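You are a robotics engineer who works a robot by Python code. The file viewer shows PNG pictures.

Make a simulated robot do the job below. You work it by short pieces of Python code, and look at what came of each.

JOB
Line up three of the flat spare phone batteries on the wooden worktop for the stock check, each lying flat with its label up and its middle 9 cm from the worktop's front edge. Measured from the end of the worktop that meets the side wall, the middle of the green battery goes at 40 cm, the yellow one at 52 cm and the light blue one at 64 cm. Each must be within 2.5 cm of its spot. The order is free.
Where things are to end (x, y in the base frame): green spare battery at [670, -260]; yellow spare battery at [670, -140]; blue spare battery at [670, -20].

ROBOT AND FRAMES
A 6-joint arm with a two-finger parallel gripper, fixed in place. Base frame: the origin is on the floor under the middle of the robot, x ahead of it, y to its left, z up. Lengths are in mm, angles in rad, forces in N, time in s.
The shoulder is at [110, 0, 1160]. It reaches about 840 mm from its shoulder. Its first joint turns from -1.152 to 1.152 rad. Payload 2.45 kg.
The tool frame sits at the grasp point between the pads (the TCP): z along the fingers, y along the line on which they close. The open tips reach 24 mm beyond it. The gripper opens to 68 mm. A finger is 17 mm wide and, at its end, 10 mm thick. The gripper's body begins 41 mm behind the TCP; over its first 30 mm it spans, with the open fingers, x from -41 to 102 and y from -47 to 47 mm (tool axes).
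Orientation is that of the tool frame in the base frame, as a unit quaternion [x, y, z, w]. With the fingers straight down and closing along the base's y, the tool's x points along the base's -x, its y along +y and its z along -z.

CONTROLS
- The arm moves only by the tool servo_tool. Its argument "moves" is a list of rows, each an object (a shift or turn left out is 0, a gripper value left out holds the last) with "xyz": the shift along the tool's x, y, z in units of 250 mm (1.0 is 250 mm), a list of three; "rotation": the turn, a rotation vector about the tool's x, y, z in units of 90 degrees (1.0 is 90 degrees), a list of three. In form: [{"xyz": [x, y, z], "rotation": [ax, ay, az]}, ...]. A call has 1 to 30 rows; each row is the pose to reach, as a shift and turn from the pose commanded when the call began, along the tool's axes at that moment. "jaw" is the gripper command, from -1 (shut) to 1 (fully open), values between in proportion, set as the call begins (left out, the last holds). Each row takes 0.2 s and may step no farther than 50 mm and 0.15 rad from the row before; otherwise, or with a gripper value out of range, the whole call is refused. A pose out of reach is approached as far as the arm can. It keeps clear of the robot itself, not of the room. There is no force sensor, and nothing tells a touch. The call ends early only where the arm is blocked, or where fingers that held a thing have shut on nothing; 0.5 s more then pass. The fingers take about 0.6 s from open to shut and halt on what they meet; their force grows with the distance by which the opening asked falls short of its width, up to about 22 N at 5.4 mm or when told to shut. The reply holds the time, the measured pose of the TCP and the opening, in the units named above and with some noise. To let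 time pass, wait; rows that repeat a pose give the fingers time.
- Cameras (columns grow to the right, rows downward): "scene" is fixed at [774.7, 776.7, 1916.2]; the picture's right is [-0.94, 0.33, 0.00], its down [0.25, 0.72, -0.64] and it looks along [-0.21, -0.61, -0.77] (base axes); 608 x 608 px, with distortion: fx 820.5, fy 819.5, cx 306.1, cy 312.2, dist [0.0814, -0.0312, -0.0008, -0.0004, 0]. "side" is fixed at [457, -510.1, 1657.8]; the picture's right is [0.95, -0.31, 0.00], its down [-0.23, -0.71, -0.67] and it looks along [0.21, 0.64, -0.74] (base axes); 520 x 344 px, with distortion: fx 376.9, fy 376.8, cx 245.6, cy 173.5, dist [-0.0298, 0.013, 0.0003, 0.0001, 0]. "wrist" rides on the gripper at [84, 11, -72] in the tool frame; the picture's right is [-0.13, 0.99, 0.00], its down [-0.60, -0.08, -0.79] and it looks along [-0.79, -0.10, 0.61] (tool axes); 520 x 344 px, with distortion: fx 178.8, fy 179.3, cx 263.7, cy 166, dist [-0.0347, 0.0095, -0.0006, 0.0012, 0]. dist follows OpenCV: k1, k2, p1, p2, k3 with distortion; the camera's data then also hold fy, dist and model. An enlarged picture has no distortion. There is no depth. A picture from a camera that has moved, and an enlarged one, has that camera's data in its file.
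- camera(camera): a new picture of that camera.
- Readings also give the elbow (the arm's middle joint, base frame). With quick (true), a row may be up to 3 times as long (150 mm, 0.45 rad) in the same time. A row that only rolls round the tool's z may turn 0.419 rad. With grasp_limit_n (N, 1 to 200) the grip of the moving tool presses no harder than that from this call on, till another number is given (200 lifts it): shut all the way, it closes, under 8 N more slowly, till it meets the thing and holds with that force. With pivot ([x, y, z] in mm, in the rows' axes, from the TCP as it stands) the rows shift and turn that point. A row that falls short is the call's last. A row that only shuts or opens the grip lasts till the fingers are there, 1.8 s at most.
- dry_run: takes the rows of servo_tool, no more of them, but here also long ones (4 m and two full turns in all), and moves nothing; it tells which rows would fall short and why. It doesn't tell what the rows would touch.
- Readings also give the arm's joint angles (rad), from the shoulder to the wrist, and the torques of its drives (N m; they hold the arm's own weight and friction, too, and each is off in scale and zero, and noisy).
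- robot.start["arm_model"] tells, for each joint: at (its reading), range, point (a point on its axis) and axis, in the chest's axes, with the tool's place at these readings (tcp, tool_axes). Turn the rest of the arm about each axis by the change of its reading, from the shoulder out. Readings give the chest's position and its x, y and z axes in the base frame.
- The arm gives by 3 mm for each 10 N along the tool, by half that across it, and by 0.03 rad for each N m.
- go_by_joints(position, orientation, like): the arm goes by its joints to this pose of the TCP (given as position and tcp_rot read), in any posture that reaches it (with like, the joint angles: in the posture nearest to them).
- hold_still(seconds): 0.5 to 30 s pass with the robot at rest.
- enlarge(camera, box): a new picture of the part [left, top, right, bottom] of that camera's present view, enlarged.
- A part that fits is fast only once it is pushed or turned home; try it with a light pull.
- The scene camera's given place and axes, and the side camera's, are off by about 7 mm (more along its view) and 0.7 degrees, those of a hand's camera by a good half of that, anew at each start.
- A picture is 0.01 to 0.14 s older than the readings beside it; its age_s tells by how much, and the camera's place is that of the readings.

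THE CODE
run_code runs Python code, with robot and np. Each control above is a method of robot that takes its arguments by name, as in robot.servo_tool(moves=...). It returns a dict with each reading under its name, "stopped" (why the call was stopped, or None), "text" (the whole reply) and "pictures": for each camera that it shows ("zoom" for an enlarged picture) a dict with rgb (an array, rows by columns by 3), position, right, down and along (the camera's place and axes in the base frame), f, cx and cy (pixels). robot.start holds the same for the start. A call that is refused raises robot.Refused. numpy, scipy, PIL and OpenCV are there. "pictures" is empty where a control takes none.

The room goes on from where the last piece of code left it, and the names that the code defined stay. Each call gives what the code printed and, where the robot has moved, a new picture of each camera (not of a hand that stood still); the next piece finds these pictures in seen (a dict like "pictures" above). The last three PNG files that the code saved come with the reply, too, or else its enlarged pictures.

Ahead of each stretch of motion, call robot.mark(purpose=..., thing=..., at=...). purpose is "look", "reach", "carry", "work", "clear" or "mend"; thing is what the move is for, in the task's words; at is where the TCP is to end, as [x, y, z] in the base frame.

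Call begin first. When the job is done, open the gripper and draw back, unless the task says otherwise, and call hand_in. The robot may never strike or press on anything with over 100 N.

Request:
begin()

```text
The code runs in /workdir/runs/start0.
time: 0.0
position: [431.1, -65.6, 1101.5]
tcp_rot: [-0.001, 1.0, 0.0, 0.001]
opening: 67.8
joint angles: [0.202, 0.051, 0.0, 2.211, 0.0, 0.88, -0.202]
joint torques: [0.49, -5.24, -0.19, -4.62, -0.02, 0.07, 0.03]
elbow: [152.5, -8.0, 1475.9]
chest position: [108.7, 0.6, 1159.4]
chest axes: [[1.0, 0.0, 0.0], [0.0, 1.0, 0.0], [0.0, 0.0, 1.0]]
at 0 s; pictures: scene, wrist, side
```

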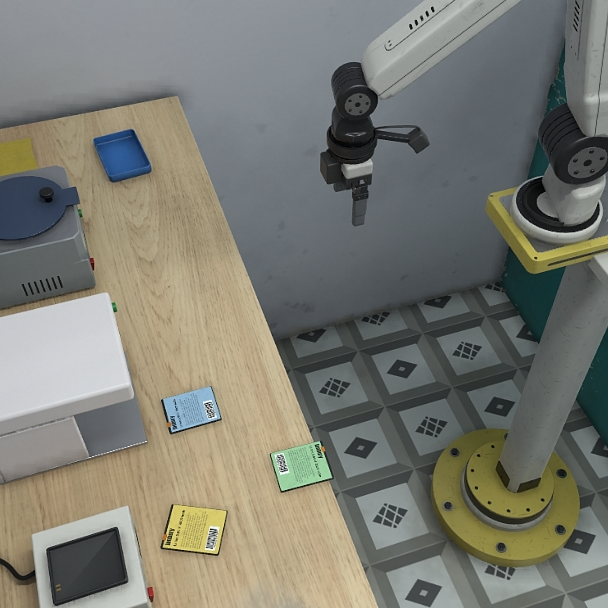

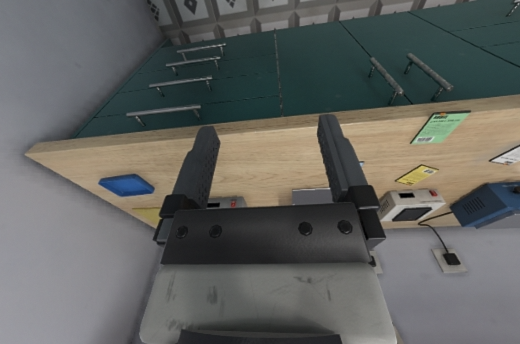

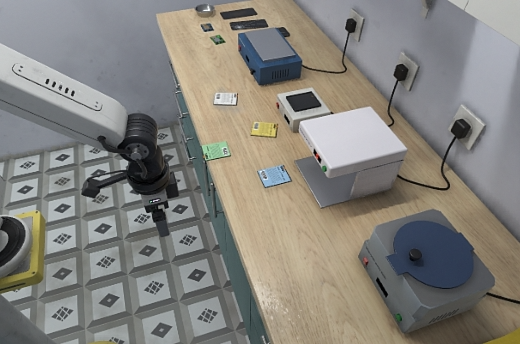

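```python
import numpy as np, cv2
from PIL import Image
s=robot.start
print({k:(v if k!='pictures' else None) for k,v in s.items()})
for k,p in s['pictures'].items(): print(k,{a:b for a,b in p.items() if a!='rgb'})
z1=robot.enlarge(camera='scene',box=[145,370,245,470])
z2=robot.enlarge(camera='scene',box=[250,415,350,515])
z3=robot.enlarge(camera='scene',box=[145,480,245,580])
print(z1['text']); print({a:b for a,b in z1['pictures']['zoom'].items() if a!='rgb'}, z1['pictures']['zoom']['rgb'].shape)
```

```text
{'stopped': None, 'text': 'time: 0.0\nposition: [431.1, -65.6, 1101.5]\ntcp_rot: [-0.001, 1.0, 0.0, 0.001]\nopening: 67.8\njoint angles: [0.202, 0.051, 0.0, 2.211, 0.0, 0.88, -0.202]\njoint torques: [0.49, -5.24, -0.19, -4.62, -0.02, 0.07, 0.03]\nelbow: [152.5, -8.0, 1475.9]\nchest position: [108.7, 0.6, 1159.4]\nchest axes: [[1.0, 0.0, 0.0], [0.0, 1.0, 0.0], [0.0, 0.0, 1.0]]', 'time': 0.0, 'position': [431.1, -65.6, 1101.5], 'tcp_rot': [-0.001, 1.0, 0.0, 0.001], 'opening': 67.8, 'joint angles': [0.202, 0.051, 0.0, 2.211, 0.0, 0.88, -0.202], 'joint torques': [0.49, -5.24, -0.19, -4.62, -0.02, 0.07, 0.03], 'elbow': [152.5, -8.0, 1475.9], 'chest position': [108.7, 0.6, 1159.4], 'chest axes': [[1.0, 0.0, 0.0], [0.0, 1.0, 0.0], [0.0, 0.0, 1.0]], 'pictures': None, 'arm_model': {'at': [0.20211, 0.05044, 0.0, 2.21081, -0.00017, 0.88034, -0.20211], 'range': [[-1.11701, 1.11701], [-0.31416, 2.70526], [0.0, 0.0], [0.03491, 2.56563], [-2.86234, 2.86234], [-2.00713, 2.00713], [-3.00197, 3.00197]], 'point': [[0.0, 0.0, -118.0], [0.0, 0.0, 0.0], [4.7, -1.0, 94.9], [43.7, -9.0, 315.0], [144.5, -29.6, 267.1], [320.8, -65.7, 118.5], [320.8, -65.7, 52.5]], 'axis': [[0.0, 0.0, -1.0], [0.2008, 0.9796, 0.0], [0.0, 0.0, 0.0], [0.2008, 0.9796, 0.0], [0.7553, -0.1548, -0.6368], [0.2007, 0.9797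, -0.0001], [0.0, -0.0001, -1.0]], 'slides': [False, False, False, False, False, False, False], 'tcp': [320.8, -65.8, -58.5], 'tool_axes': [[-1.0, -0.0001, 0.0], [-0.0001, 1.0, -0.0001], [0.0, -0.0001, -1.0]]}}
scene {'position': array([ 774.7,  776.7, 1916.2]), 'right': array([-0.945 ,  0.3272,  0.    ]), 'down': array([ 0.2508,  0.7245, -0.6421]), 'along': array([-0.2101, -0.6067, -0.7666]), 'f': 820.5, 'cx': 306.1, 'cy': 312.2, 'fy': 819.5, 'dist': array([ 0.0814, -0.0312, -0.0008, -0.0004,  0.    ]), 'model': 'radial', 'age_s': 0.097}
wrist {'position': array([ 345.3,  -54. , 1173.3]), 'right': array([0.1295, 0.9916, 0.    ]), 'down': array([ 0.6032, -0.0788,  0.7937]), 'along': array([ 0.787 , -0.1028, -0.6084]), 'f': 178.8, 'cx': 263.7, 'cy': 166.0, 'fy': 179.3, 'dist': array([-0.0347,  0.0095, -0.0006,  0.0012,  0.    ]), 'model': 'radial', 'age_s': 0.117}
side {'position': array([ 457. , -510.1, 1657.8]), 'right': array([ 0.9516, -0.3075,  0.    ]), 'down': array([-0.2281, -0.7058, -0.6707]), 'along': array([ 0.2062,  0.6382, -0.7417]), 'f': 376.9, 'cx': 245.6, 'cy': 173.5, 'fy': 376.8, 'dist': array([-0.0298,  0.013 ,  0.0003,  0.0001,  0.    ]), 'model': 'radial', 'age_s': 0.099}
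6.09 times; it has an f, cx and cy of its own
{'position': array([ 774.7,  776.7, 1916.2]), 'right': array([-0.945 ,  0.3272,  0.    ]), 'down': array([ 0.2508,  0.7245, -0.6421]), 'along': array([-0.2101, -0.6067, -0.7666]), 'f': 4998.9, 'cx': 978.4, 'cy': -351.6, 'age_s': 0.097} (608, 608, 3)
at 0 s; pictures: 002_zoom.png, 003_zoom.png, 004_zoom.png
```

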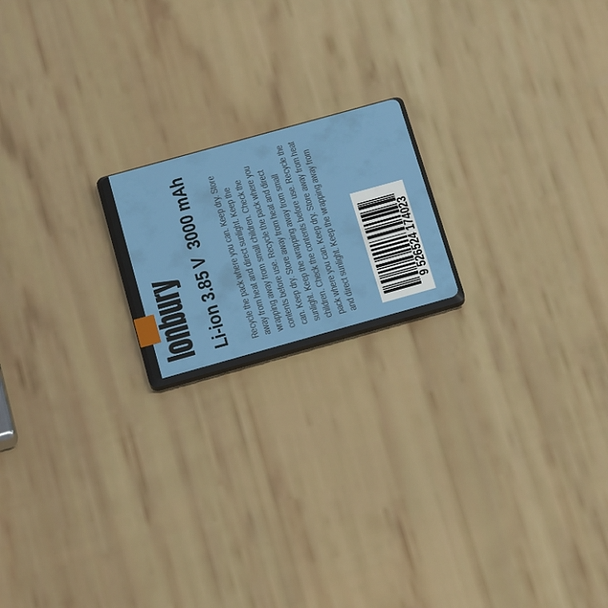

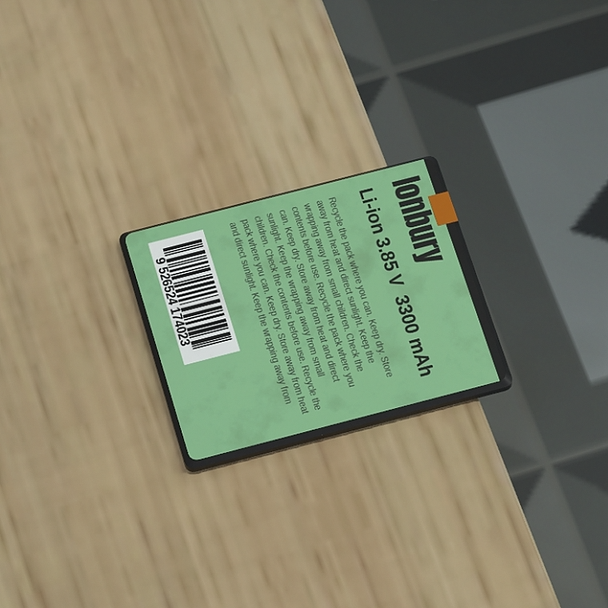

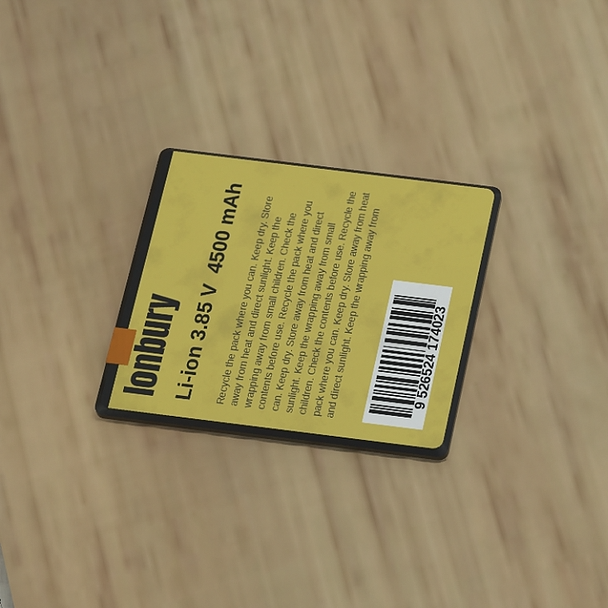

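```python
Zs={'b':z1['pictures']['zoom'],'g':z2['pictures']['zoom'],'y':z3['pictures']['zoom']}
Zd={}
Zd['b']=robot.enlarge(camera='side',box=[235,150,313,202])['pictures']['zoom']
Zd['g']=robot.enlarge(camera='side',box=[177,125,255,177])['pictures']['zoom']
Zd['y']=robot.enlarge(camera='side',box=[225,103,303,155])['pictures']['zoom']
print(Zd['b']['rgb'].shape)
```

```text
(347, 520, 3)
at 0 s; pictures: 005_zoom.png, 006_zoom.png, 007_zoom.png
```

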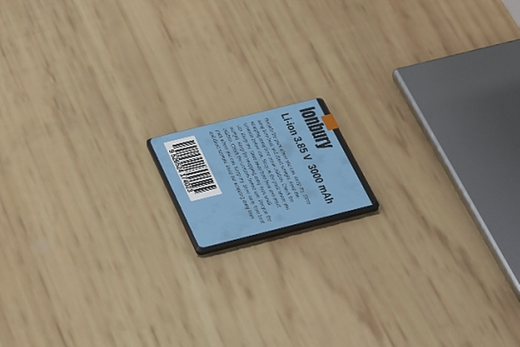

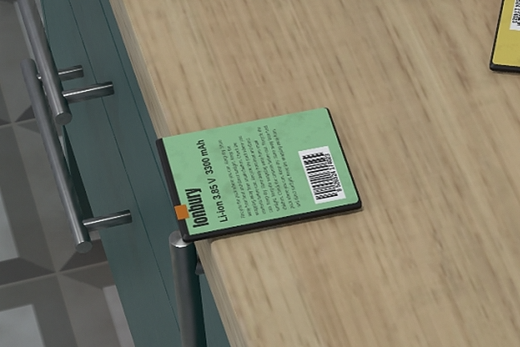

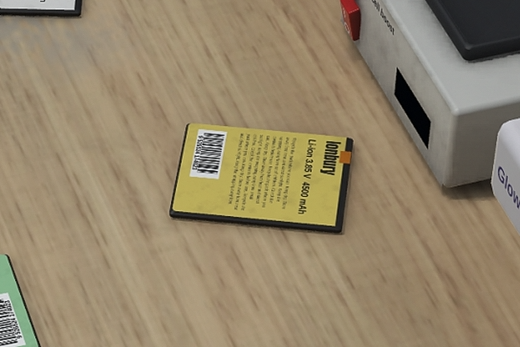

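```python
def ray(p,uv):
    u,v=uv
    if 'dist' in p:
        K=np.array([[p['f'],0,p['cx']],[0,p['fy'],p['cy']],[0,0,1]])
        x,y=cv2.undistortPoints(np.array([[[u,v]]],float),K,np.array(p['dist']))[0,0]
    else: x,y=(u-p['cx'])/p['f'],(v-p['cy'])/p['f']
    d=np.array(p['along'])+x*np.array(p['right'])+y*np.array(p['down'])
    return np.array(p['position'],float),d/np.linalg.norm(d)
def onz(p,uv,z):
    o,d=ray(p,uv); return o+d*(z-o[2])/d[2]
def tri(*rs):
    A=np.zeros((3,3));b=np.zeros(3)
    for o,d in rs:
        M=np.eye(3)-np.outer(d,d);A+=M;b+=M@o
    x=np.linalg.solve(A,b)
    return x,[np.linalg.norm(np.cross(x-o,d)) for o,d in rs]
def proj(p,X):
    v=np.array(X,float)-p['position']; x=v@p['right']/(v@p['along']); y=v@p['down']/(v@p['along'])
    if 'dist' in p:
        k1,k2,p1,p2,k3=p['dist'];r=x*x+y*y;c=1+k1*r+k2*r*r
        x,y=x*c+2*p1*x*y+p2*(r+2*x*x),y*c+p1*(r+2*y*y)+2*p2*x*y
    return np.array([p['cx']+p['f']*x,p['cy']+p.get('fy',p['f'])*y])
np.set_printoptions(precision=1,suppress=True)
cs={'b':[(151,384),(96,178),(400,96),(464,298)],'g':[(435,155),(513,382),(187,465),(119,233)],'y':[(95,410),(162,147),(501,187),(447,451)]}
cd={'b':[(321,97),(379,205),(197,249),(147,139)],'g':[(184,237),(156,139),(327,107),(361,203)],'y':[(353,139),(342,229),(169,211),(187,123)]}
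for k in 'bgy':
    P=[]
    for a,b in zip(cs[k],cd[k]):
        x,e=tri(ray(Zs[k],a),ray(Zd[k],b));P.append(x);print(k,x,np.array(e))
    P=np.array(P);print(' c',P.mean(0),[round(np.linalg.norm(P[i]-P[(i+1)%4]),1) for i in range(4)])
w=robot.enlarge(camera='wrist',box=[380,95,520,195])['pictures']['zoom']
w2=robot.enlarge(camera='scene',box=[310,140,410,240])['pictures']['zoom']
w3=robot.enlarge(camera='side',box=[110,175,210,245])['pictures']['zoom']
```

```text
b [762.6 129.5 915.4] [7.9 7.9]
b [762.3  68.5 915.2] [8.2 8.2]
b [687.2  69.8 915.1] [8. 8.]
b [687.8 130.6 914.6] [8.1 8.1]
 c [725.   99.6 915.1] [np.float64(61.0), np.float64(75.1), np.float64(60.8), np.float64(74.8)]
g [564.  212.  914.6] [7.5 7.5]
g [566.9 272.8 914.3] [7.1 7.1]
g [642.  268.4 914.9] [7. 7.]
g [639.  207.5 915. ] [7.4 7.4]
 c [602.9 240.2 914.7] [np.float64(60.9), np.float64(75.2), np.float64(60.9), np.float64(75.2)]
y [811.1 291.7 915.5] [7.4 7.4]
y [784.3 237.1 915.5] [7.7 7.7]
y [716.6 271.3 916.1] [7.2 7.2]
y [743.3 325.3 916. ] [7.1 7.1]
 c [763.8 281.3 915.8] [np.float64(60.8), np.float64(75.9), np.float64(60.3), np.float64(75.7)]
at 0 s; pictures: 008_zoom.png, 009_zoom.png, 010_zoom.png
```

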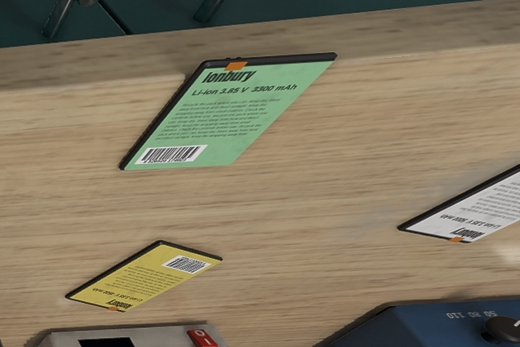

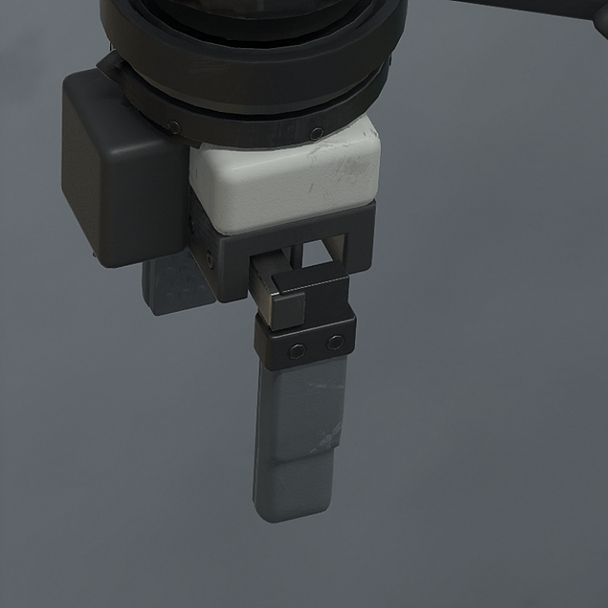

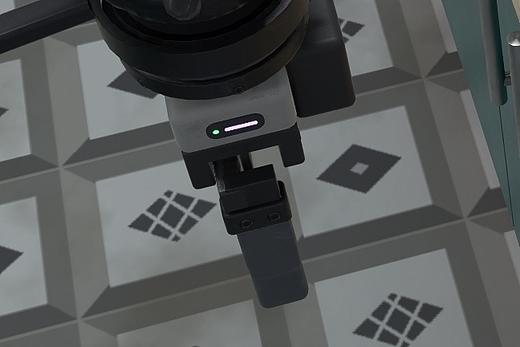

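```python
wL=robot.enlarge(camera='wrist',box=[150,115,280,201])['pictures']['zoom']
wR=robot.enlarge(camera='wrist',box=[275,105,405,191])['pictures']['zoom']
wA=robot.enlarge(camera='wrist',box=[130,100,400,279])['pictures']['zoom']
from scipy.spatial.transform import Rotation as Ro
R0=Ro.from_quat(s['tcp_rot']).as_matrix();p0=np.array(s['position'])
for nm,p in [('wL',wL),('wR',wR),('wA',wA),('sc',w2),('sd',w3)]:
    print(nm,p['f'],p['cx'],p['cy'],p['position'])
    for y in (-44,-34,34,44):
        print('  ',y,[proj(p,p0+R0@np.array([x,y,24])) for x in (-8.5,8.5)])
```

```text
wL 704.4 455.8 204.9 [ 345.3  -54.  1173.3]
   -44 [array([237.4, 130.1]), array([201.4,  64.2])]
   -34 [array([286.6, 125.5]), array([255.7,  58.5])]
   34 [array([642.2,  91.7]), array([650. ,  16.8])]
   44 [array([697.7,  86.4]), array([712.1,  10.2])]
wR 701.7 -44.4 244.7 [ 345.3  -54.  1173.3]
   -44 [array([-262. ,  170.2]), array([-297.8,  104.5])]
   -34 [array([-213. ,  165.6]), array([-243.8,   98.8])]
   34 [array([141.2, 131.9]), array([149. ,  57.3])]
   44 [array([196.6, 126.7]), array([210.9,  50.8])]
wA 335.4 258.3 127.4 [ 345.3  -54.  1173.3]
   -44 [array([154.3,  91.8]), array([137.2,  60.4])]
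   -34 [array([177.7,  89.6]), array([163. ,  57.7])]
   34 [array([347. ,  73.5]), array([350.8,  37.8])]
   44 [array([373.5,  71. ]), array([380.3,  34.7])]
sc 4998.9 -24.0 1046.9 [ 774.7  776.7 1916.2]
   -44 [array([ 82.1, 297.3]), array([145.7, 282.4])]
   -34 [array([ 95.8, 322.7]), array([159.7, 307.7])]
   34 [array([192.9, 502.3]), array([258.7, 486.3])]
   44 [array([207.7, 529.8]), array([273.8, 513.6])]
sd 1855.8 683.0 -7.3 [ 457.  -510.1 1657.8]
   -44 [array([303.4, 293. ]), array([257.3, 305.3])]
   -34 [array([298.6, 271.3]), array([252.9, 283.3])]
   34 [array([268. , 133.2]), array([224.9, 143.9])]
   44 [array([263.8, 114.3]), array([221. , 124.7])]
at 0 s; pictures: 011_zoom.png, 012_zoom.png, 013_zoom.png
```

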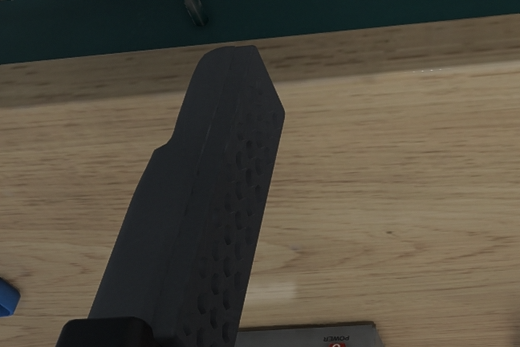

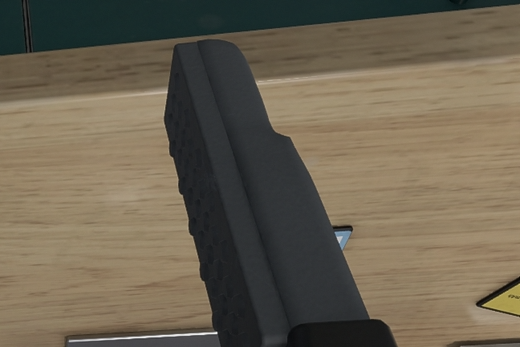

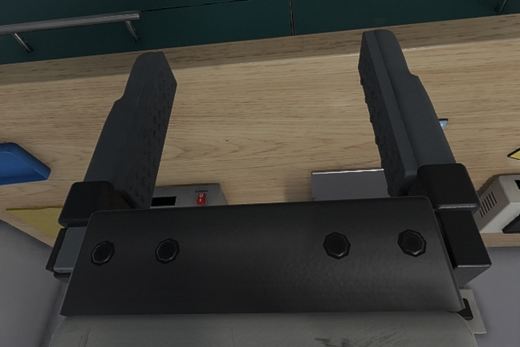

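```python
def tiles(cam,boxes):
    return [robot.enlarge(camera=cam,box=[int(v) for v in b])['pictures']['zoom'] for b in boxes]
Tsc=tiles('scene',[[x,y,x+200,y+200] for x in (0,180) for y in (70,240,408)])
Tsd=tiles('side',[[x,y,x+150,y+100] for x,y in [(150,0),(160,70),(180,140),(200,200),(220,244),(280,70),(300,150),(340,244)]])
Tw0=tiles('wrist',[[x,y,x+150,y+100] for x,y in [(10,120),(130,110),(250,105),(370,95),(370,150)]])
def projN(p,X):
    v=X-p['position'];d=v@p['along']
    x=v@p['right']/d;y=v@p['down']/d
    if 'dist' in p:
        k1,k2,p1,p2,k3=p['dist'];r=x*x+y*y;c=1+k1*r+k2*r*r
        x,y=x*c+2*p1*x*y+p2*(r+2*x*x),y*c+p1*(r+2*y*y)+2*p2*x*y
    return p['cx']+p['f']*x,p['cy']+p.get('fy',p['f'])*y,d
def ortho(T,z,xr=(540,900),yr=(-700,560),res=0.8):
    xs=np.arange(xr[1],xr[0],-res);ys=np.arange(yr[1],yr[0],-res)
    X=np.stack(list(np.meshgrid(xs,ys,indexing='ij'))+[np.full((len(xs),len(ys)),z)],-1)
    out=np.zeros(X.shape,np.uint8)
    for p in T:
        u,v,d=projN(p,X);h,w_=p['rgb'].shape[:2]
        m=(u>1)&(v>1)&(u<w_-2)&(v<h-2)&(d>0)
        im=cv2.remap(p['rgb'],u.astype(np.float32),v.astype(np.float32),cv2.INTER_LINEAR)
        out[m]=im[m]
    return out
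O=[ortho(T,911) for T in (Tsc,Tsd,Tw0)]
Image.fromarray(np.vstack(O)).save('o.png')
```

```text
at 0 s; pictures: o.png
```

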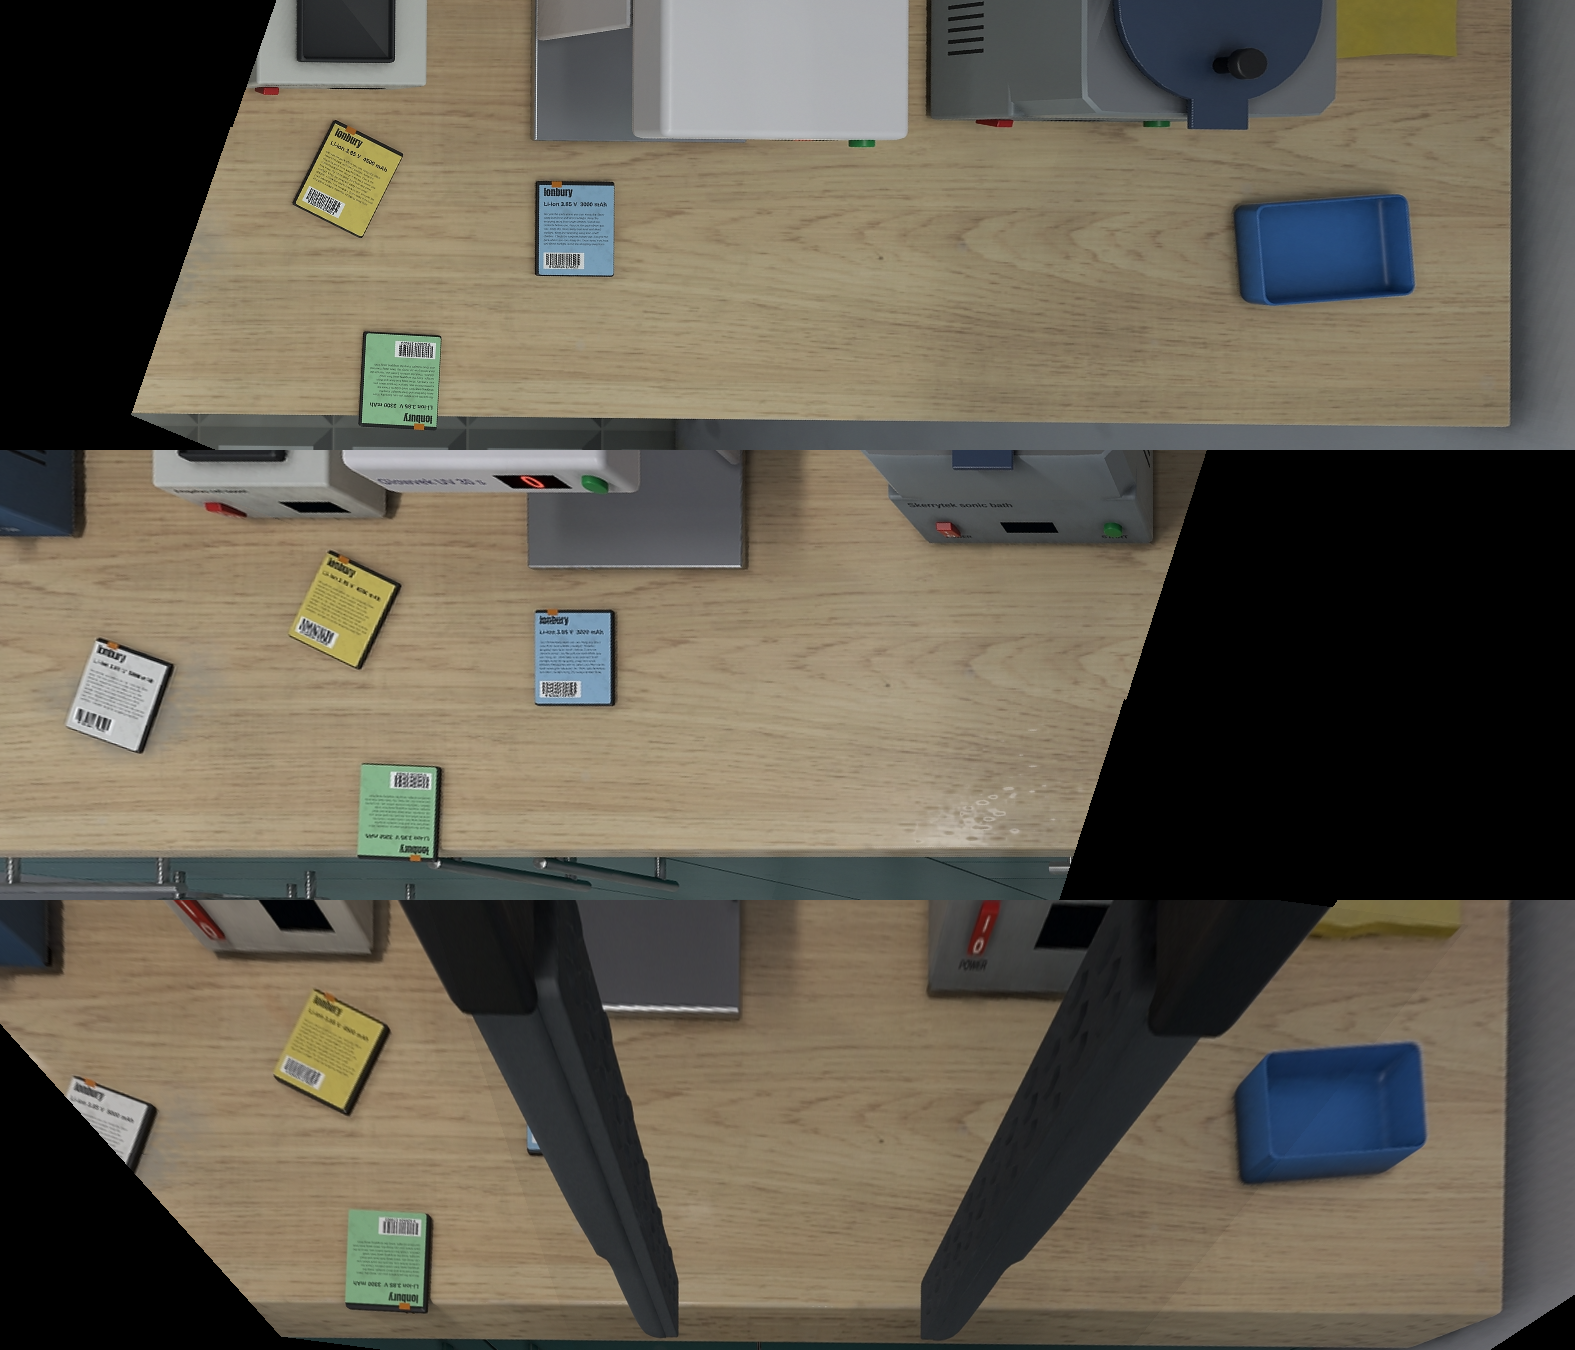

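```python
for i in range(4):
    r=robot.camera(camera='wrist');print(r['text'],{k:v for k,v in r.items() if k not in('text','pictures')},r['pictures']['wrist']['position'],r['pictures']['wrist']['along']*1000)
def hp(im):
    g=cv2.cvtColor(im,cv2.COLOR_RGB2GRAY).astype(np.float32)
    return cv2.GaussianBlur(g,(0,0),1.2)-cv2.GaussianBlur(g,(0,0),5)
def match(Oa,Ob,pts,h=28,sr=45,xr=(540,900),yr=(-700,560),res=0.8,thr=0.6):
    A,B=hp(Oa),hp(Ob);out=[]
    B=np.pad(B,100)
    for x,y in pts:
        i=int(round((xr[1]-x)/res));j=int(round((yr[1]-y)/res))
        if i-h<0 or j-h<0: continue
        t=A[i-h:i+h+1,j-h:j+h+1]
        if t.shape!=(2*h+1,2*h+1):continue
        pa=Oa[i-h:i+h+1,j-h:j+h+1].astype(int)
        if not ((pa[...,0]-pa[...,2]>15)&(pa[...,0]-pa[...,2]<75)&(pa[...,0]>pa[...,1]+3)).all():continue
        S=B[100+i-h-sr:100+i+h+sr+1,100+j-h-sr:100+j+h+sr+1]
        c=cv2.matchTemplate(S,t,cv2.TM_CCOEFF_NORMED)
        a,b=np.unravel_index(c.argmax(),c.shape)
        if c.max()<thr or a in(0,2*sr) or b in (0,2*sr):continue
        da=.5*(c[a-1,b]-c[a+1,b])/(c[a-1,b]-2*c[a,b]+c[a+1,b]);db=.5*(c[a,b-1]-c[a,b+1])/(c[a,b-1]-2*c[a,b]+c[a,b+1])
        out.append((xr[1]-i*res,yr[1]-j*res,xr[1]-(i+a+da-sr)*res,yr[1]-(j+b+db-sr)*res,c.max()))
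    return np.array(out)
pts=[(x,y) for x in range(610,860,40) for y in range(-620,440,45)]
M1=match(O[0],O[1],pts,thr=.7);M2=match(O[0],O[2],pts,thr=.7)
for M in (M1,M2):
    print(len(M));print(np.c_[M[:,:2],M[:,2:4]-M[:,:2],M[:,4]*10][::2])
```

```text
taken {'stopped': None, 'taken': ''} [ 345.3  -54.  1173.3] [ 787.  -102.8 -608.4]
taken {'stopped': None, 'taken': ''} [ 345.3  -54.  1173.3] [ 787.  -102.8 -608.4]
taken {'stopped': None, 'taken': ''} [ 345.3  -54.  1173.3] [ 787.  -102.8 -608.4]
taken {'stopped': None, 'taken': ''} [ 345.3  -54.  1173.3] [ 787.  -102.8 -608.4]
48
[[ 610.4 -169.6   18.    -6.3    7.7]
 [ 610.4  -80.    17.    -5.8    9.4]
 [ 610.4    9.6   16.    -4.7    9.7]
 [ 610.4  100.    15.1   -4.3    9.8]
 [ 610.4  324.8   12.8   -2.1    9.7]
 [ 650.4 -350.4   26.2  -32.     8.1]
 [ 650.4 -215.2   18.5   -6.8    9.1]
 [ 650.4 -124.8   17.7   -5.9    9.6]
 [ 650.4  -35.2   16.8   -5.     9.8]
 [ 650.4   55.2   15.9   -4.4    9.8]
 [ 650.4  144.8   14.9   -3.3    9.6]
 [ 650.4  369.6   12.6   -1.1    9.4]
 [ 690.4 -215.2   19.    -5.8    9.6]
 [ 690.4 -124.8   18.    -5.3    9.4]
 [ 690.4  -35.2   17.    -4.7    9.7]
 [ 690.4  190.4   14.7   -2.7    9.6]
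 [ 690.4  324.8   13.4   -1.3    9.8]
 [ 730.4 -304.8   20.    -6.9    9.7]
 [ 730.4 -215.2   19.1   -5.9    9.7]
 [ 730.4 -124.8   18.2   -5.4    9.7]
 [ 730.4  -35.2   17.3   -4.5    9.6]
 [ 730.4  190.4   15.    -2.2    9.7]
 [ 770.4 -260.    19.8   -5.9    9.3]
 [ 770.4  190.4   15.3   -1.8    9.8]]
46
[[ 610.4 -620.    11.5    5.5    9.4]
 [ 610.4 -529.6   11.7    2.7    9.5]
 [ 610.4 -440.    11.8    1.1    9.5]
 [ 610.4 -350.4   12.     0.2    9.8]
 [ 610.4 -124.8   12.5   -0.1    9.4]
 [ 610.4  -35.2   12.6    0.4    9.5]
 [ 610.4  324.8   13.3    8.2    9. ]
 [ 650.4 -395.2   12.1    0.2    9.8]
 [ 650.4 -169.6   12.8   -0.5    9.8]
 [ 650.4  -80.    13.1   -0.5    9.5]
 [ 650.4  144.8   13.8    3.7    9.1]
 [ 650.4  369.6   14.4   10.4    9. ]
 [ 690.4 -395.2   12.4   -0.1    9.6]
 [ 690.4 -124.8   13.5   -0.4    9.7]
 [ 690.4  -35.2   14.     0.9    9.4]
 [ 690.4  190.4   14.7    4.7    9.4]
 [ 690.4  324.8   15.4    8.9    9.4]
 [ 730.4 -620.    11.7    3.9    9.3]
 [ 730.4 -169.6   14.2   -0.8    9.6]
 [ 730.4  -80.    14.6    0.2    9.8]
 [ 730.4    9.6   15.2    1.5    9.8]
 [ 770.4 -620.    11.9    3.     9.4]
 [ 810.4 -620.    12.1    2.7    9.3]]
at 0 s; pictures: none, as the robot has not moved
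```

```python
from scipy.optimize import least_squares
def Rc(p):
    M=np.c_[p['right'],p['down'],p['along']];U,_,V=np.linalg.svd(M);return U@V
def ob_uv(cam,p,uv,vid=0):
    o,d=ray(p,uv);R=Rc(p);c=np.linalg.solve(np.c_[p['right'],p['down'],p['along']],d);return (cam,vid,o,R,c/np.linalg.norm(c))
def ob_X(cam,p,X,vid=0):
    o=np.array(p['position'],float);R=Rc(p);c=np.c_[p['right'],p['down'],p['along']].T@(np.array(X)-o);return (cam,vid,o,R,c/np.linalg.norm(c))
def edge_rows(Oi,cols,r0,r1,sign):
    g=cv2.GaussianBlur(Oi[...,0].astype(np.float32),(0,0),1);out=[]
    for c in cols:
        pr=g[r0:r1,c-10:c+10].mean(1);d=np.gradient(pr)*sign;i=d.argmax()
        i=i+.5*(d[i-1]-d[i+1])/(d[i-1]-2*d[i]+d[i+1])
        out.append((900-(r0+i)*.8,560-c*.8,911))
    return np.array(out)
Ef=edge_rows(O[0],[200,300,500,700,900,1100,1300,1480],400,440,-1);print(Ef)
pairs=[]
for M,cam,T in ((M1,'side',Tsd),(M2,'wrist',Tw0)):
    d=M[:,2:4]-M[:,:2]
    for m in M[np.linalg.norm(d-np.median(d,0),axis=1)<12]:
        pairs.append((ob_X('scene',Tsc[0],[m[0],m[1],911]),ob_X(cam,T[0],[m[2],m[3],911])))
edges=[(ob_X('scene',Tsc[0],e),0) for e in Ef]+[(ob_X('scene',Tsc[0],[900-r*.8,560-c*.8,911]),1) for r,c in((420,1510),(20,1511))]
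bat=[]
for k in 'bgy':
    for i in range(4):
        bat.append((k,i,ob_uv('scene',Zs[k],cs[k][i])));bat.append((k,i,ob_uv('side',Zd[k],cd[k][i])))
R0=Ro.from_quat([0,1,0,0]).as_matrix();p0=np.array([430.8,-65.7,1101.4])
# finger obs: (obs, p, R, sx, sy, opening, sigma)
fing=[(ob_uv('wrist',wL,(256,46)),p0,R0,1,-1,68,.5),(ob_uv('wrist',wL,(285,113)),p0,R0,-1,-1,68,.5),
(ob_uv('wrist',wR,(176,44)),p0,R0,1,1,68,.5),(ob_uv('wrist',wR,(165,118)),p0,R0,-1,1,68,.5),
(ob_uv('scene',w2,(153,316)),p0,R0,-1,-1,68,1),(ob_uv('scene',w2,(252,503)),p0,R0,-1,1,68,1.5)]
fixed=[(ob_uv('side',w3,(286,303)),p0+R0@np.array([0,-44,22]),2)]
CI={'scene':0,'side':6,'wrist':12}
NV=1
def cray(ob,x):
    cam,vid,o,R,c=ob;i=CI[cam]
    o=o+R@x[i:i+3];d=R@Ro.from_rotvec(x[i+3:i+6]/1000).apply(c)
    if cam=='wrist':
        j=34+6*vid;o=o+x[j:j+3];d=d+np.cross(x[j+3:j+6]/1000,d)
    return o,d
def hit(ob,x,z):
    o,d=cray(ob,x);return o+d*(z-o[2])/d[2]
BI={'b':22,'g':25,'y':28}
def corner(x,k,i):
    cx,cy,th=x[BI[k]:BI[k]+3];th=np.radians(th);a,b=[(1,1),(1,-1),(-1,-1),(-1,1)][i]
    a*=x[20]/2;b*=x[21]/2
    return np.array([cx+a*np.cos(th)-b*np.sin(th),cy+a*np.sin(th)+b*np.cos(th),x[18]+x[19]])
def resid(x):
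    r=[x[0:3]/[5,5,9],x[3:6]/8,x[6:9]/[5,5,9],x[9:12]/8,x[12:15]/[3,3,5],x[15:18]/5,[(x[19]-4.6)/.5,(x[31]-1)/2,(x[32]-580)/3,(x[33]+660)/3]]
    for v in range(NV): r.append(x[34+6*v:40+6*v]/[.5,.5,.5,1.5,1.5,1.5])
    for a,b in pairs: r.append((hit(a,x,x[18])-hit(b,x,x[18]))[:2]/[.3,.5])
    for a,ax in edges: r.append([(hit(a,x,x[18])[ax]-x[32+ax])/.7])
    for k,i,a in bat: r.append((hit(a,x,x[18]+x[19])-corner(x,k,i))[:2]/.5)
    for a,p,R,sx,sy,op,sg in fing:
        o,d=cray(a,x);r.append(np.cross(p+R@np.array([sx*8.3,sy*(op/2+x[31]),24])-o,d)/sg)
    for a,X,sg in fixed:
        o,d=cray(a,x);r.append(np.cross(X-o,d)/sg)
    return np.concatenate(r)
x0=np.zeros(40);x0[18:34]=[911,4.6,75,61,725,100,0,603,240,177,764,281,-27,1,580,-660]
def fit(x0):
    S=least_squares(resid,x0,loss='soft_l1',f_scale=2)
    sd=np.sqrt(np.diag(np.linalg.inv(S.jac.T@S.jac)));x=S.x
    print('rms',np.sqrt(np.mean(S.fun**2)))
    for n,a,b in [('scene',0,6),('side',6,12),('wrist',12,18),('z,t,L,W',18,22),('b',22,25),('g',25,28),('y',28,31),('gap,edges',31,34),('views',34,len(x))]: print(n,x[a:b],'+-',sd[a:b])
    return x
X=fit(x0)
```

```text
[[ 569.2  400.   911. ]
 [ 568.4  320.   911. ]
 [ 566.9  160.   911. ]
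 [ 565.3    0.   911. ]
 [ 563.8 -160.   911. ]
 [ 562.1 -320.   911. ]
 [ 560.4 -480.   911. ]
 [ 559.  -624.   911. ]]
rms 0.46772491019139956
scene [ -1.    0.8 -10.8  -1.2  -9.9  -4.6] +- [1.3 1.4 5.5 1.  0.9 0.8]
side [-3.  -1.5  0.2 -1.9  0.8  0.3] +- [1.4 1.2 3.1 1.  1.2 1. ]
wrist [-1.5  2.   3.4  4.7 -3.  -8.3] +- [0.6 0.6 1.1 1.6 1.6 1.6]
z,t,L,W [908.5   3.5  75.9  61.1] +- [1.  0.2 0.4 0.3]
b [731.8 101.   -0.2] +- [1.4 0.9 0.2]
g [608.  241.  177.3] +- [1.  1.4 0.2]
y [770.1 284.1 -26.1] +- [1.6 1.6 0.2]
gap,edges [   1.3  579.3 -657.7] +- [0.4 0.9 2.5]
views [ 0.1 -0.   0.  -0.6  0.5  0.1] +- [0.5 0.5 0.5 1.5 1.5 1.5]
at 0 s; pictures: none, as the robot has not moved
```

```python
cmd={'p':p0.copy(),'R':Ro.from_quat([0,1,0,0])}
def down(yaw): return Ro.from_euler('z',yaw,degrees=True)*Ro.from_quat([0,1,0,0])
from math import comb
def plan(ctrl,Rend,vmax=42,nmin=3,rot=(0,1)):
    C=np.array([cmd['p']]+[np.array(c,float) for c in ctrl]);n=len(C)-1
    t=np.linspace(0,1,400);B=sum(comb(n,i)*((1-t)**(n-i)*t**i)[:,None]*C[i] for i in range(n+1))
    L=np.r_[0,np.cumsum(np.linalg.norm(np.diff(B,axis=0),axis=1))]
    rv=(cmd['R'].inv()*Rend).as_rotvec()
    for N in range(nmin,31):
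        u=(np.arange(N)+.5)/N;v=np.minimum(1,np.minimum(u,1-u)/.3);f=np.cumsum(v)/v.sum()
        g=np.clip((f-rot[0])/(rot[1]-rot[0]),0,1)
        if np.diff(np.r_[0,f]).max()*L[-1]<=vmax and np.diff(np.r_[0,g]).max()*np.linalg.norm(rv)<=.13:break
    P=np.c_[[np.interp(f*L[-1],L,B[:,i]) for i in range(3)]].T
    rows=[{'xyz':(cmd['R'].inv().apply(p-cmd['p'])/250).tolist(),'rotation':(rv*a/(np.pi/2)).tolist()} for p,a in zip(P,g)]
    return rows,P
log=[]
def go(ctrl,Rend,vmax=42,nmin=3,rot=(0,1),**kw):
    rows,P=plan(ctrl,Rend,vmax,nmin,rot)
    r=robot.servo_tool(moves=rows,**kw)
    cmd['p']=P[-1].copy();cmd['R']=Rend
    log.append((cmd['p'].copy(),Rend,r))
    print(len(rows),'rows; cmd',cmd['p'],'stopped',r['stopped']);print(r['text'])
    return r
tgt=[608,241,975]
print(robot.dry_run(moves=plan([[608,241,1060],tgt],down(-2.7))[0])['text'])
robot.mark(purpose='reach',thing='green spare battery',at=[608,241,933])
r=go([[608,241,1060],tgt],down(-2.7),jaw=1)
```

```text
every row is in reach
14 rows; cmd [608. 241. 975.] stopped None
time: 3.6
position: [608.5, 241.6, 973.3]
tcp_rot: [0.024, 1.0, -0.001, 0.001]
opening: 67.8
joint angles: [-0.452, 0.89, 0.0, 1.333, -0.003, 0.916, 0.501]
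joint torques: [0.96, -12.14, -0.11, -4.83, 0.06, 0.1, 0.02]
elbow: [347.6, 115.9, 1335.5]
joints allow a turn about the tool's z of: [2.443, -3.491]
chest position: [108.7, 0.6, 1159.4]
chest axes: [[1.0, 0.0, 0.0], [0.0, 1.0, 0.0], [0.0, 0.0, 1.0]]
at 4 s; pictures: scene, wrist, side
```

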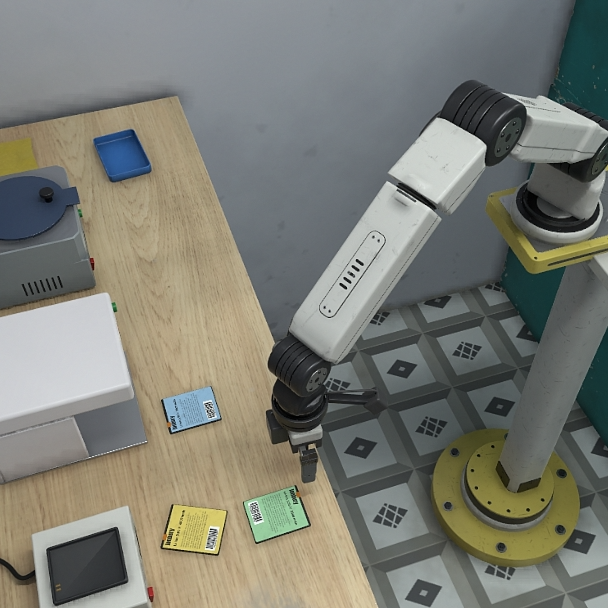

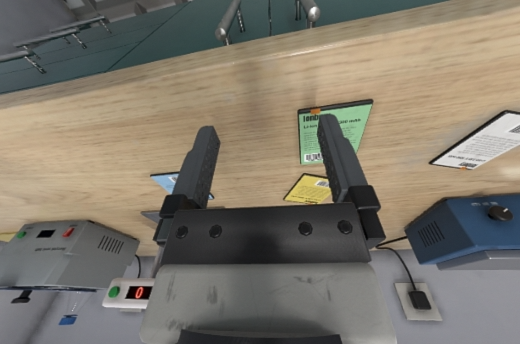

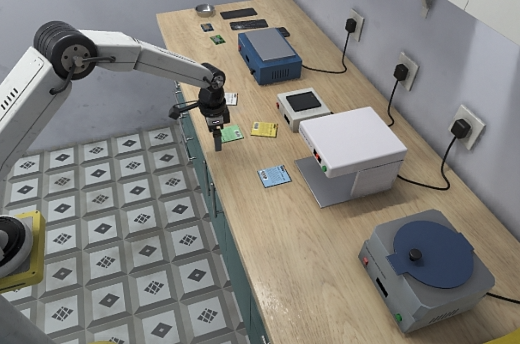

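```python
r1=r
g_sc=robot.enlarge(camera='scene',box=[228,450,328,550])['pictures']['zoom']
g_sd=robot.enlarge(camera='side',box=[191,110,269,162])['pictures']['zoom']
g_w=robot.enlarge(camera='wrist',box=[265,85,395,171])['pictures']['zoom']
print(g_w['position'],r1['pictures'].keys(),seen['wrist']['position'])
```

```text
[ 524.3  257.8 1045.6] dict_keys([]) [ 524.3  257.8 1045.6]
at 4 s; pictures: 040_zoom.png, 041_zoom.png, 042_zoom.png
```

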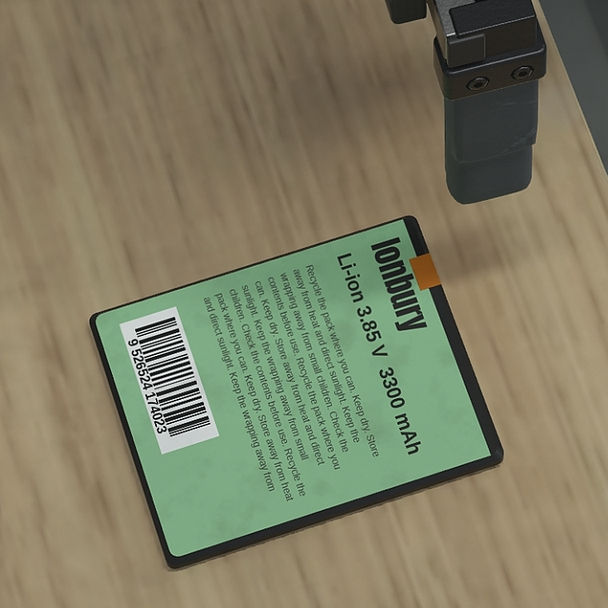

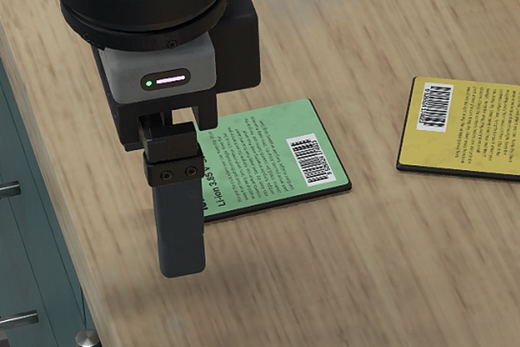

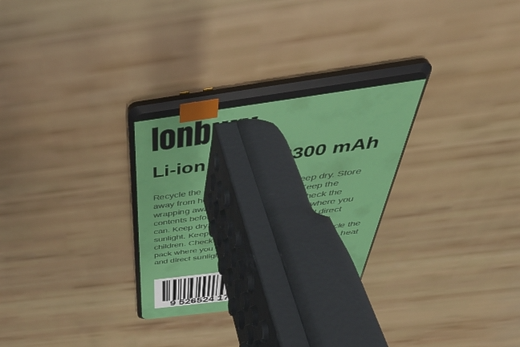

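```python
am=s['arm_model']
def fk(q):
    P=np.array(am['tcp']);R=np.array(am['tool_axes']).T
    for i in range(6,-1,-1):
        a=np.array(am['axis'][i])
        if not a.any():continue
        M=Ro.from_rotvec(a/np.linalg.norm(a)*(q[i]-am['at'][i])).as_matrix();c=np.array(am['point'][i])
        P=c+M@(P-c);R=M@R
    return P+[110,0,1160],R
print('fk',fk(r1['joint angles'])[0])
def corr(cam,p,x,vid=None):
    q=dict(p);i=CI[cam];R=Rc(p);o=np.array(p['position'])+R@x[i:i+3];R=R@Ro.from_rotvec(x[i+3:i+6]/1000).as_matrix()
    if cam=='wrist' and vid is not None:
        j=34+6*vid;o=o+x[j:j+3];R=Ro.from_rotvec(x[j+3:j+6]/1000).as_matrix()@R
    q.update(position=o,right=R[:,0],down=R[:,1],along=R[:,2]);return q
def ob_c(cam,p,Xw,x,vid=0):
    q=corr(cam,p,x);c=Rc(q).T@(np.array(Xw)-q['position']);return (cam,vid,np.array(p['position'],float),Rc(p),c/np.linalg.norm(c))
def addview(vid,pts):
    T=tiles('wrist',[[x,y,x+180,y+120] for x in (0,170,340) for y in (10,110)])
    z=X[18]
    Oa=ortho([corr('scene',p,X) for p in Tsc],z);Ob=ortho([corr('wrist',p,X) for p in T],z)
    M=match(Oa,Ob,pts,h=20,sr=14,thr=.8)
    print(np.c_[M[:,:2],M[:,2:4]-M[:,:2],M[:,4]*10][::3])
    for m in M: pairs.append((ob_c('scene',Tsc[0],[m[0],m[1],z],X),ob_c('wrist',T[0],[m[2],m[3],z],X,vid)))
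    Image.fromarray(np.vstack([Oa,Ob])).save('o.png');return T
Tw1=addview(1,[(x,y) for x in range(600,800,30) for y in range(-60,440,30)])
NV=2
X=fit(np.r_[X,np.zeros(6)])
zt=X[18]+X[19]
for cam,p,c in [('scene',g_sc,[(414,214),(504,458),(169,563),(88,314)]),('side',g_sd,[(309,98),(352,185)]),('wrist',g_w,[(128,109),(432,65),(138,319)])]:
    P=np.array([hit(ob_uv(cam,p,uv,1),X,zt) for uv in c]);print(cam,P,P.mean(0))
for k,b in (('b',[145,370,245,470]),('y',[145,480,245,580])):
    n=robot.enlarge(camera='scene',box=b)['pictures']['zoom'];print(k,cv2.phaseCorrelate(hp(n['rgb']),hp(Zs[k]['rgb'])),np.abs(n['rgb'].astype(float)-Zs[k]['rgb']).mean())
```

```text
fk [609.3 241.9 974.6]
[[600.   30.4   0.2  -4.1   8.7]
 [600.  329.6  -0.6  -0.7   9. ]
 [629.6   0.    0.5  -3.6   9.4]
 [629.6  89.6   0.2  -3.    9.7]
 [629.6 390.4  -0.5   0.1   9.3]
 [660.    0.    0.7  -3.6   9.9]
 [660.   89.6   0.5  -2.8   9.5]
 [690.4 -60.    1.1  -4.6   9.6]
 [690.4  30.4   0.9  -3.3   9.9]
 [690.4 360.   -0.   -0.1   9.9]
 [720.  -30.4   1.4  -3.4   9.8]
 [720.  180.    0.7  -1.3   9.7]
 [749.6 -60.    1.6  -3.7   9.9]
 [749.6 180.    1.   -1.8   9.6]
 [780.  -30.4   1.7  -3.2   9.8]
 [780.  209.6   1.1  -1.4   9.6]]
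rms 0.4499218120818105
scene [-0.8 -0.1 -4.8 -1.3 -9.9 -4.6] +- [1.2 1.2 2.5 0.9 0.9 0.7]
side [-3.8 -1.1  3.7 -1.9  0.8  0.3] +- [1.2 1.1 1.6 1.  1.2 1. ]
wrist [-1.4  1.6  4.3  4.2 -4.  -7.4] +- [0.5 0.5 0.9 1.2 1.3 1.2]
z,t,L,W [909.3   3.4  75.5  60.8] +- [0.7 0.2 0.3 0.2]
b [730.4 100.1  -0.2] +- [0.8 0.5 0.2]
g [607.2 239.4 177.3] +- [0.7 0.7 0.2]
y [768.5 282.3 -26.1] +- [0.9 0.8 0.2]
gap,edges [   1.1  578.6 -654.8] +- [0.3 0.7 1.4]
views [-0.  -0.1  0.3 -0.6  0.8  1.4  0.1  0.  -0.3 -0.  -0.3 -1.3] +- [0.4 0.5 0.4 1.1 1.1 1.2 0.4 0.5 0.4 1.1 1.1 1.2]
scene [[623.4 265.5 912.7]
 [623.1 327.2 912.7]
 [698.3 327.1 912.7]
 [699.  265.7 912.7]] [661.  296.4 912.7]
side [[698.2 326.5 912.7]
 [699.1 265.4 912.7]] [698.6 296.  912.7]
wrist [[624.8 266.4 912.7]
 [624.6 328.1 912.7]
 [700.4 267.3 912.7]] [649.9 287.3 912.7]
b ((0.49514921392290034, 0.49793055033478595), 0.9836490453125) 7.736727586853648
y ((0.5099790921690328, 0.5048718939327728), 0.884253908125) 3.2835872576177287
at 4 s; pictures: o.png
```

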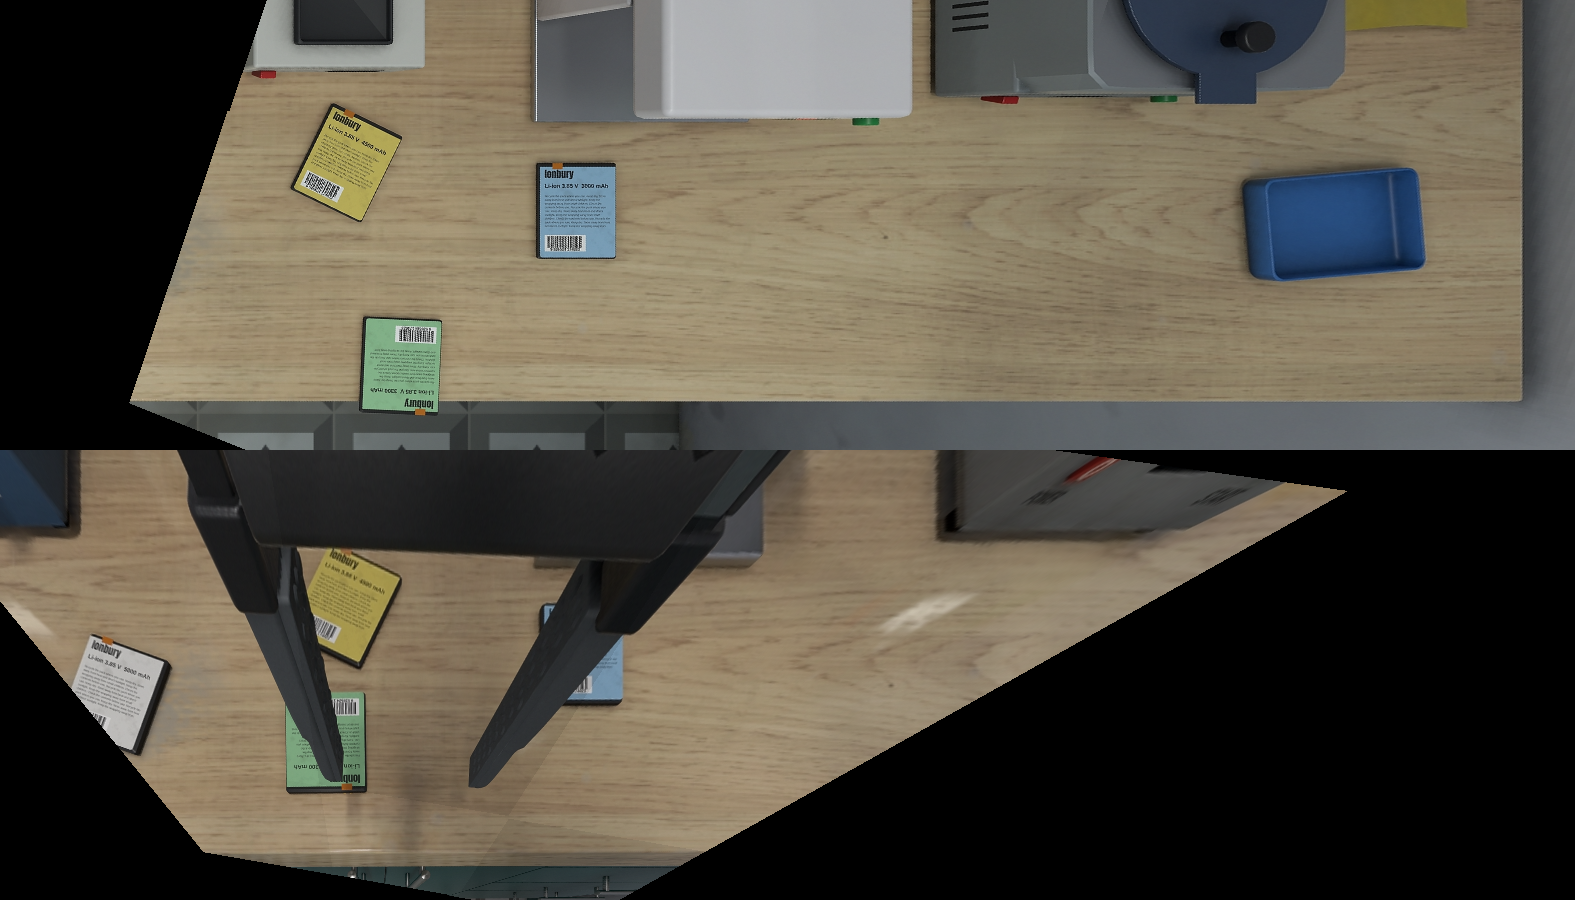

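```python
robot.mark(purpose='reach',thing='green spare battery',at=[661,297,934])
r2=go([[661,297,975],[661,297,948]],down(0.3),vmax=30)
a_sc=robot.enlarge(camera='scene',box=[228,450,328,550])['pictures']['zoom']
a_sd=robot.enlarge(camera='side',box=[191,105,269,157])['pictures']['zoom']
a_w=robot.enlarge(camera='wrist',box=[175,70,365,196])['pictures']['zoom']
print(fk(r2['joint angles'])[0],a_w['position'])
```

```text
5 rows; cmd [661. 297. 948.] stopped None
time: 5.1
position: [661.4, 297.5, 948.9]
tcp_rot: [-0.002, 1.0, 0.002, -0.001]
opening: 67.8
joint angles: [-0.494, 1.194, 0.0, 0.829, 0.003, 1.117, 0.489]
joint torques: [0.29, -14.66, -0.17, -5.17, 0.03, 0.06, 0.07]
elbow: [382.2, 143.8, 1248.7]
joints allow a turn about the tool's z of: [2.443, -3.491]
chest position: [108.7, 0.6, 1159.4]
chest axes: [[1.0, 0.0, 0.0], [0.0, 1.0, 0.0], [0.0, 0.0, 1.0]]
[661.5 297.5 948.7] [ 576.6  309.3 1021.1]
at 5 s; pictures: scene, wrist, side, 052_zoom.png, 053_zoom.png, 054_zoom.png
```

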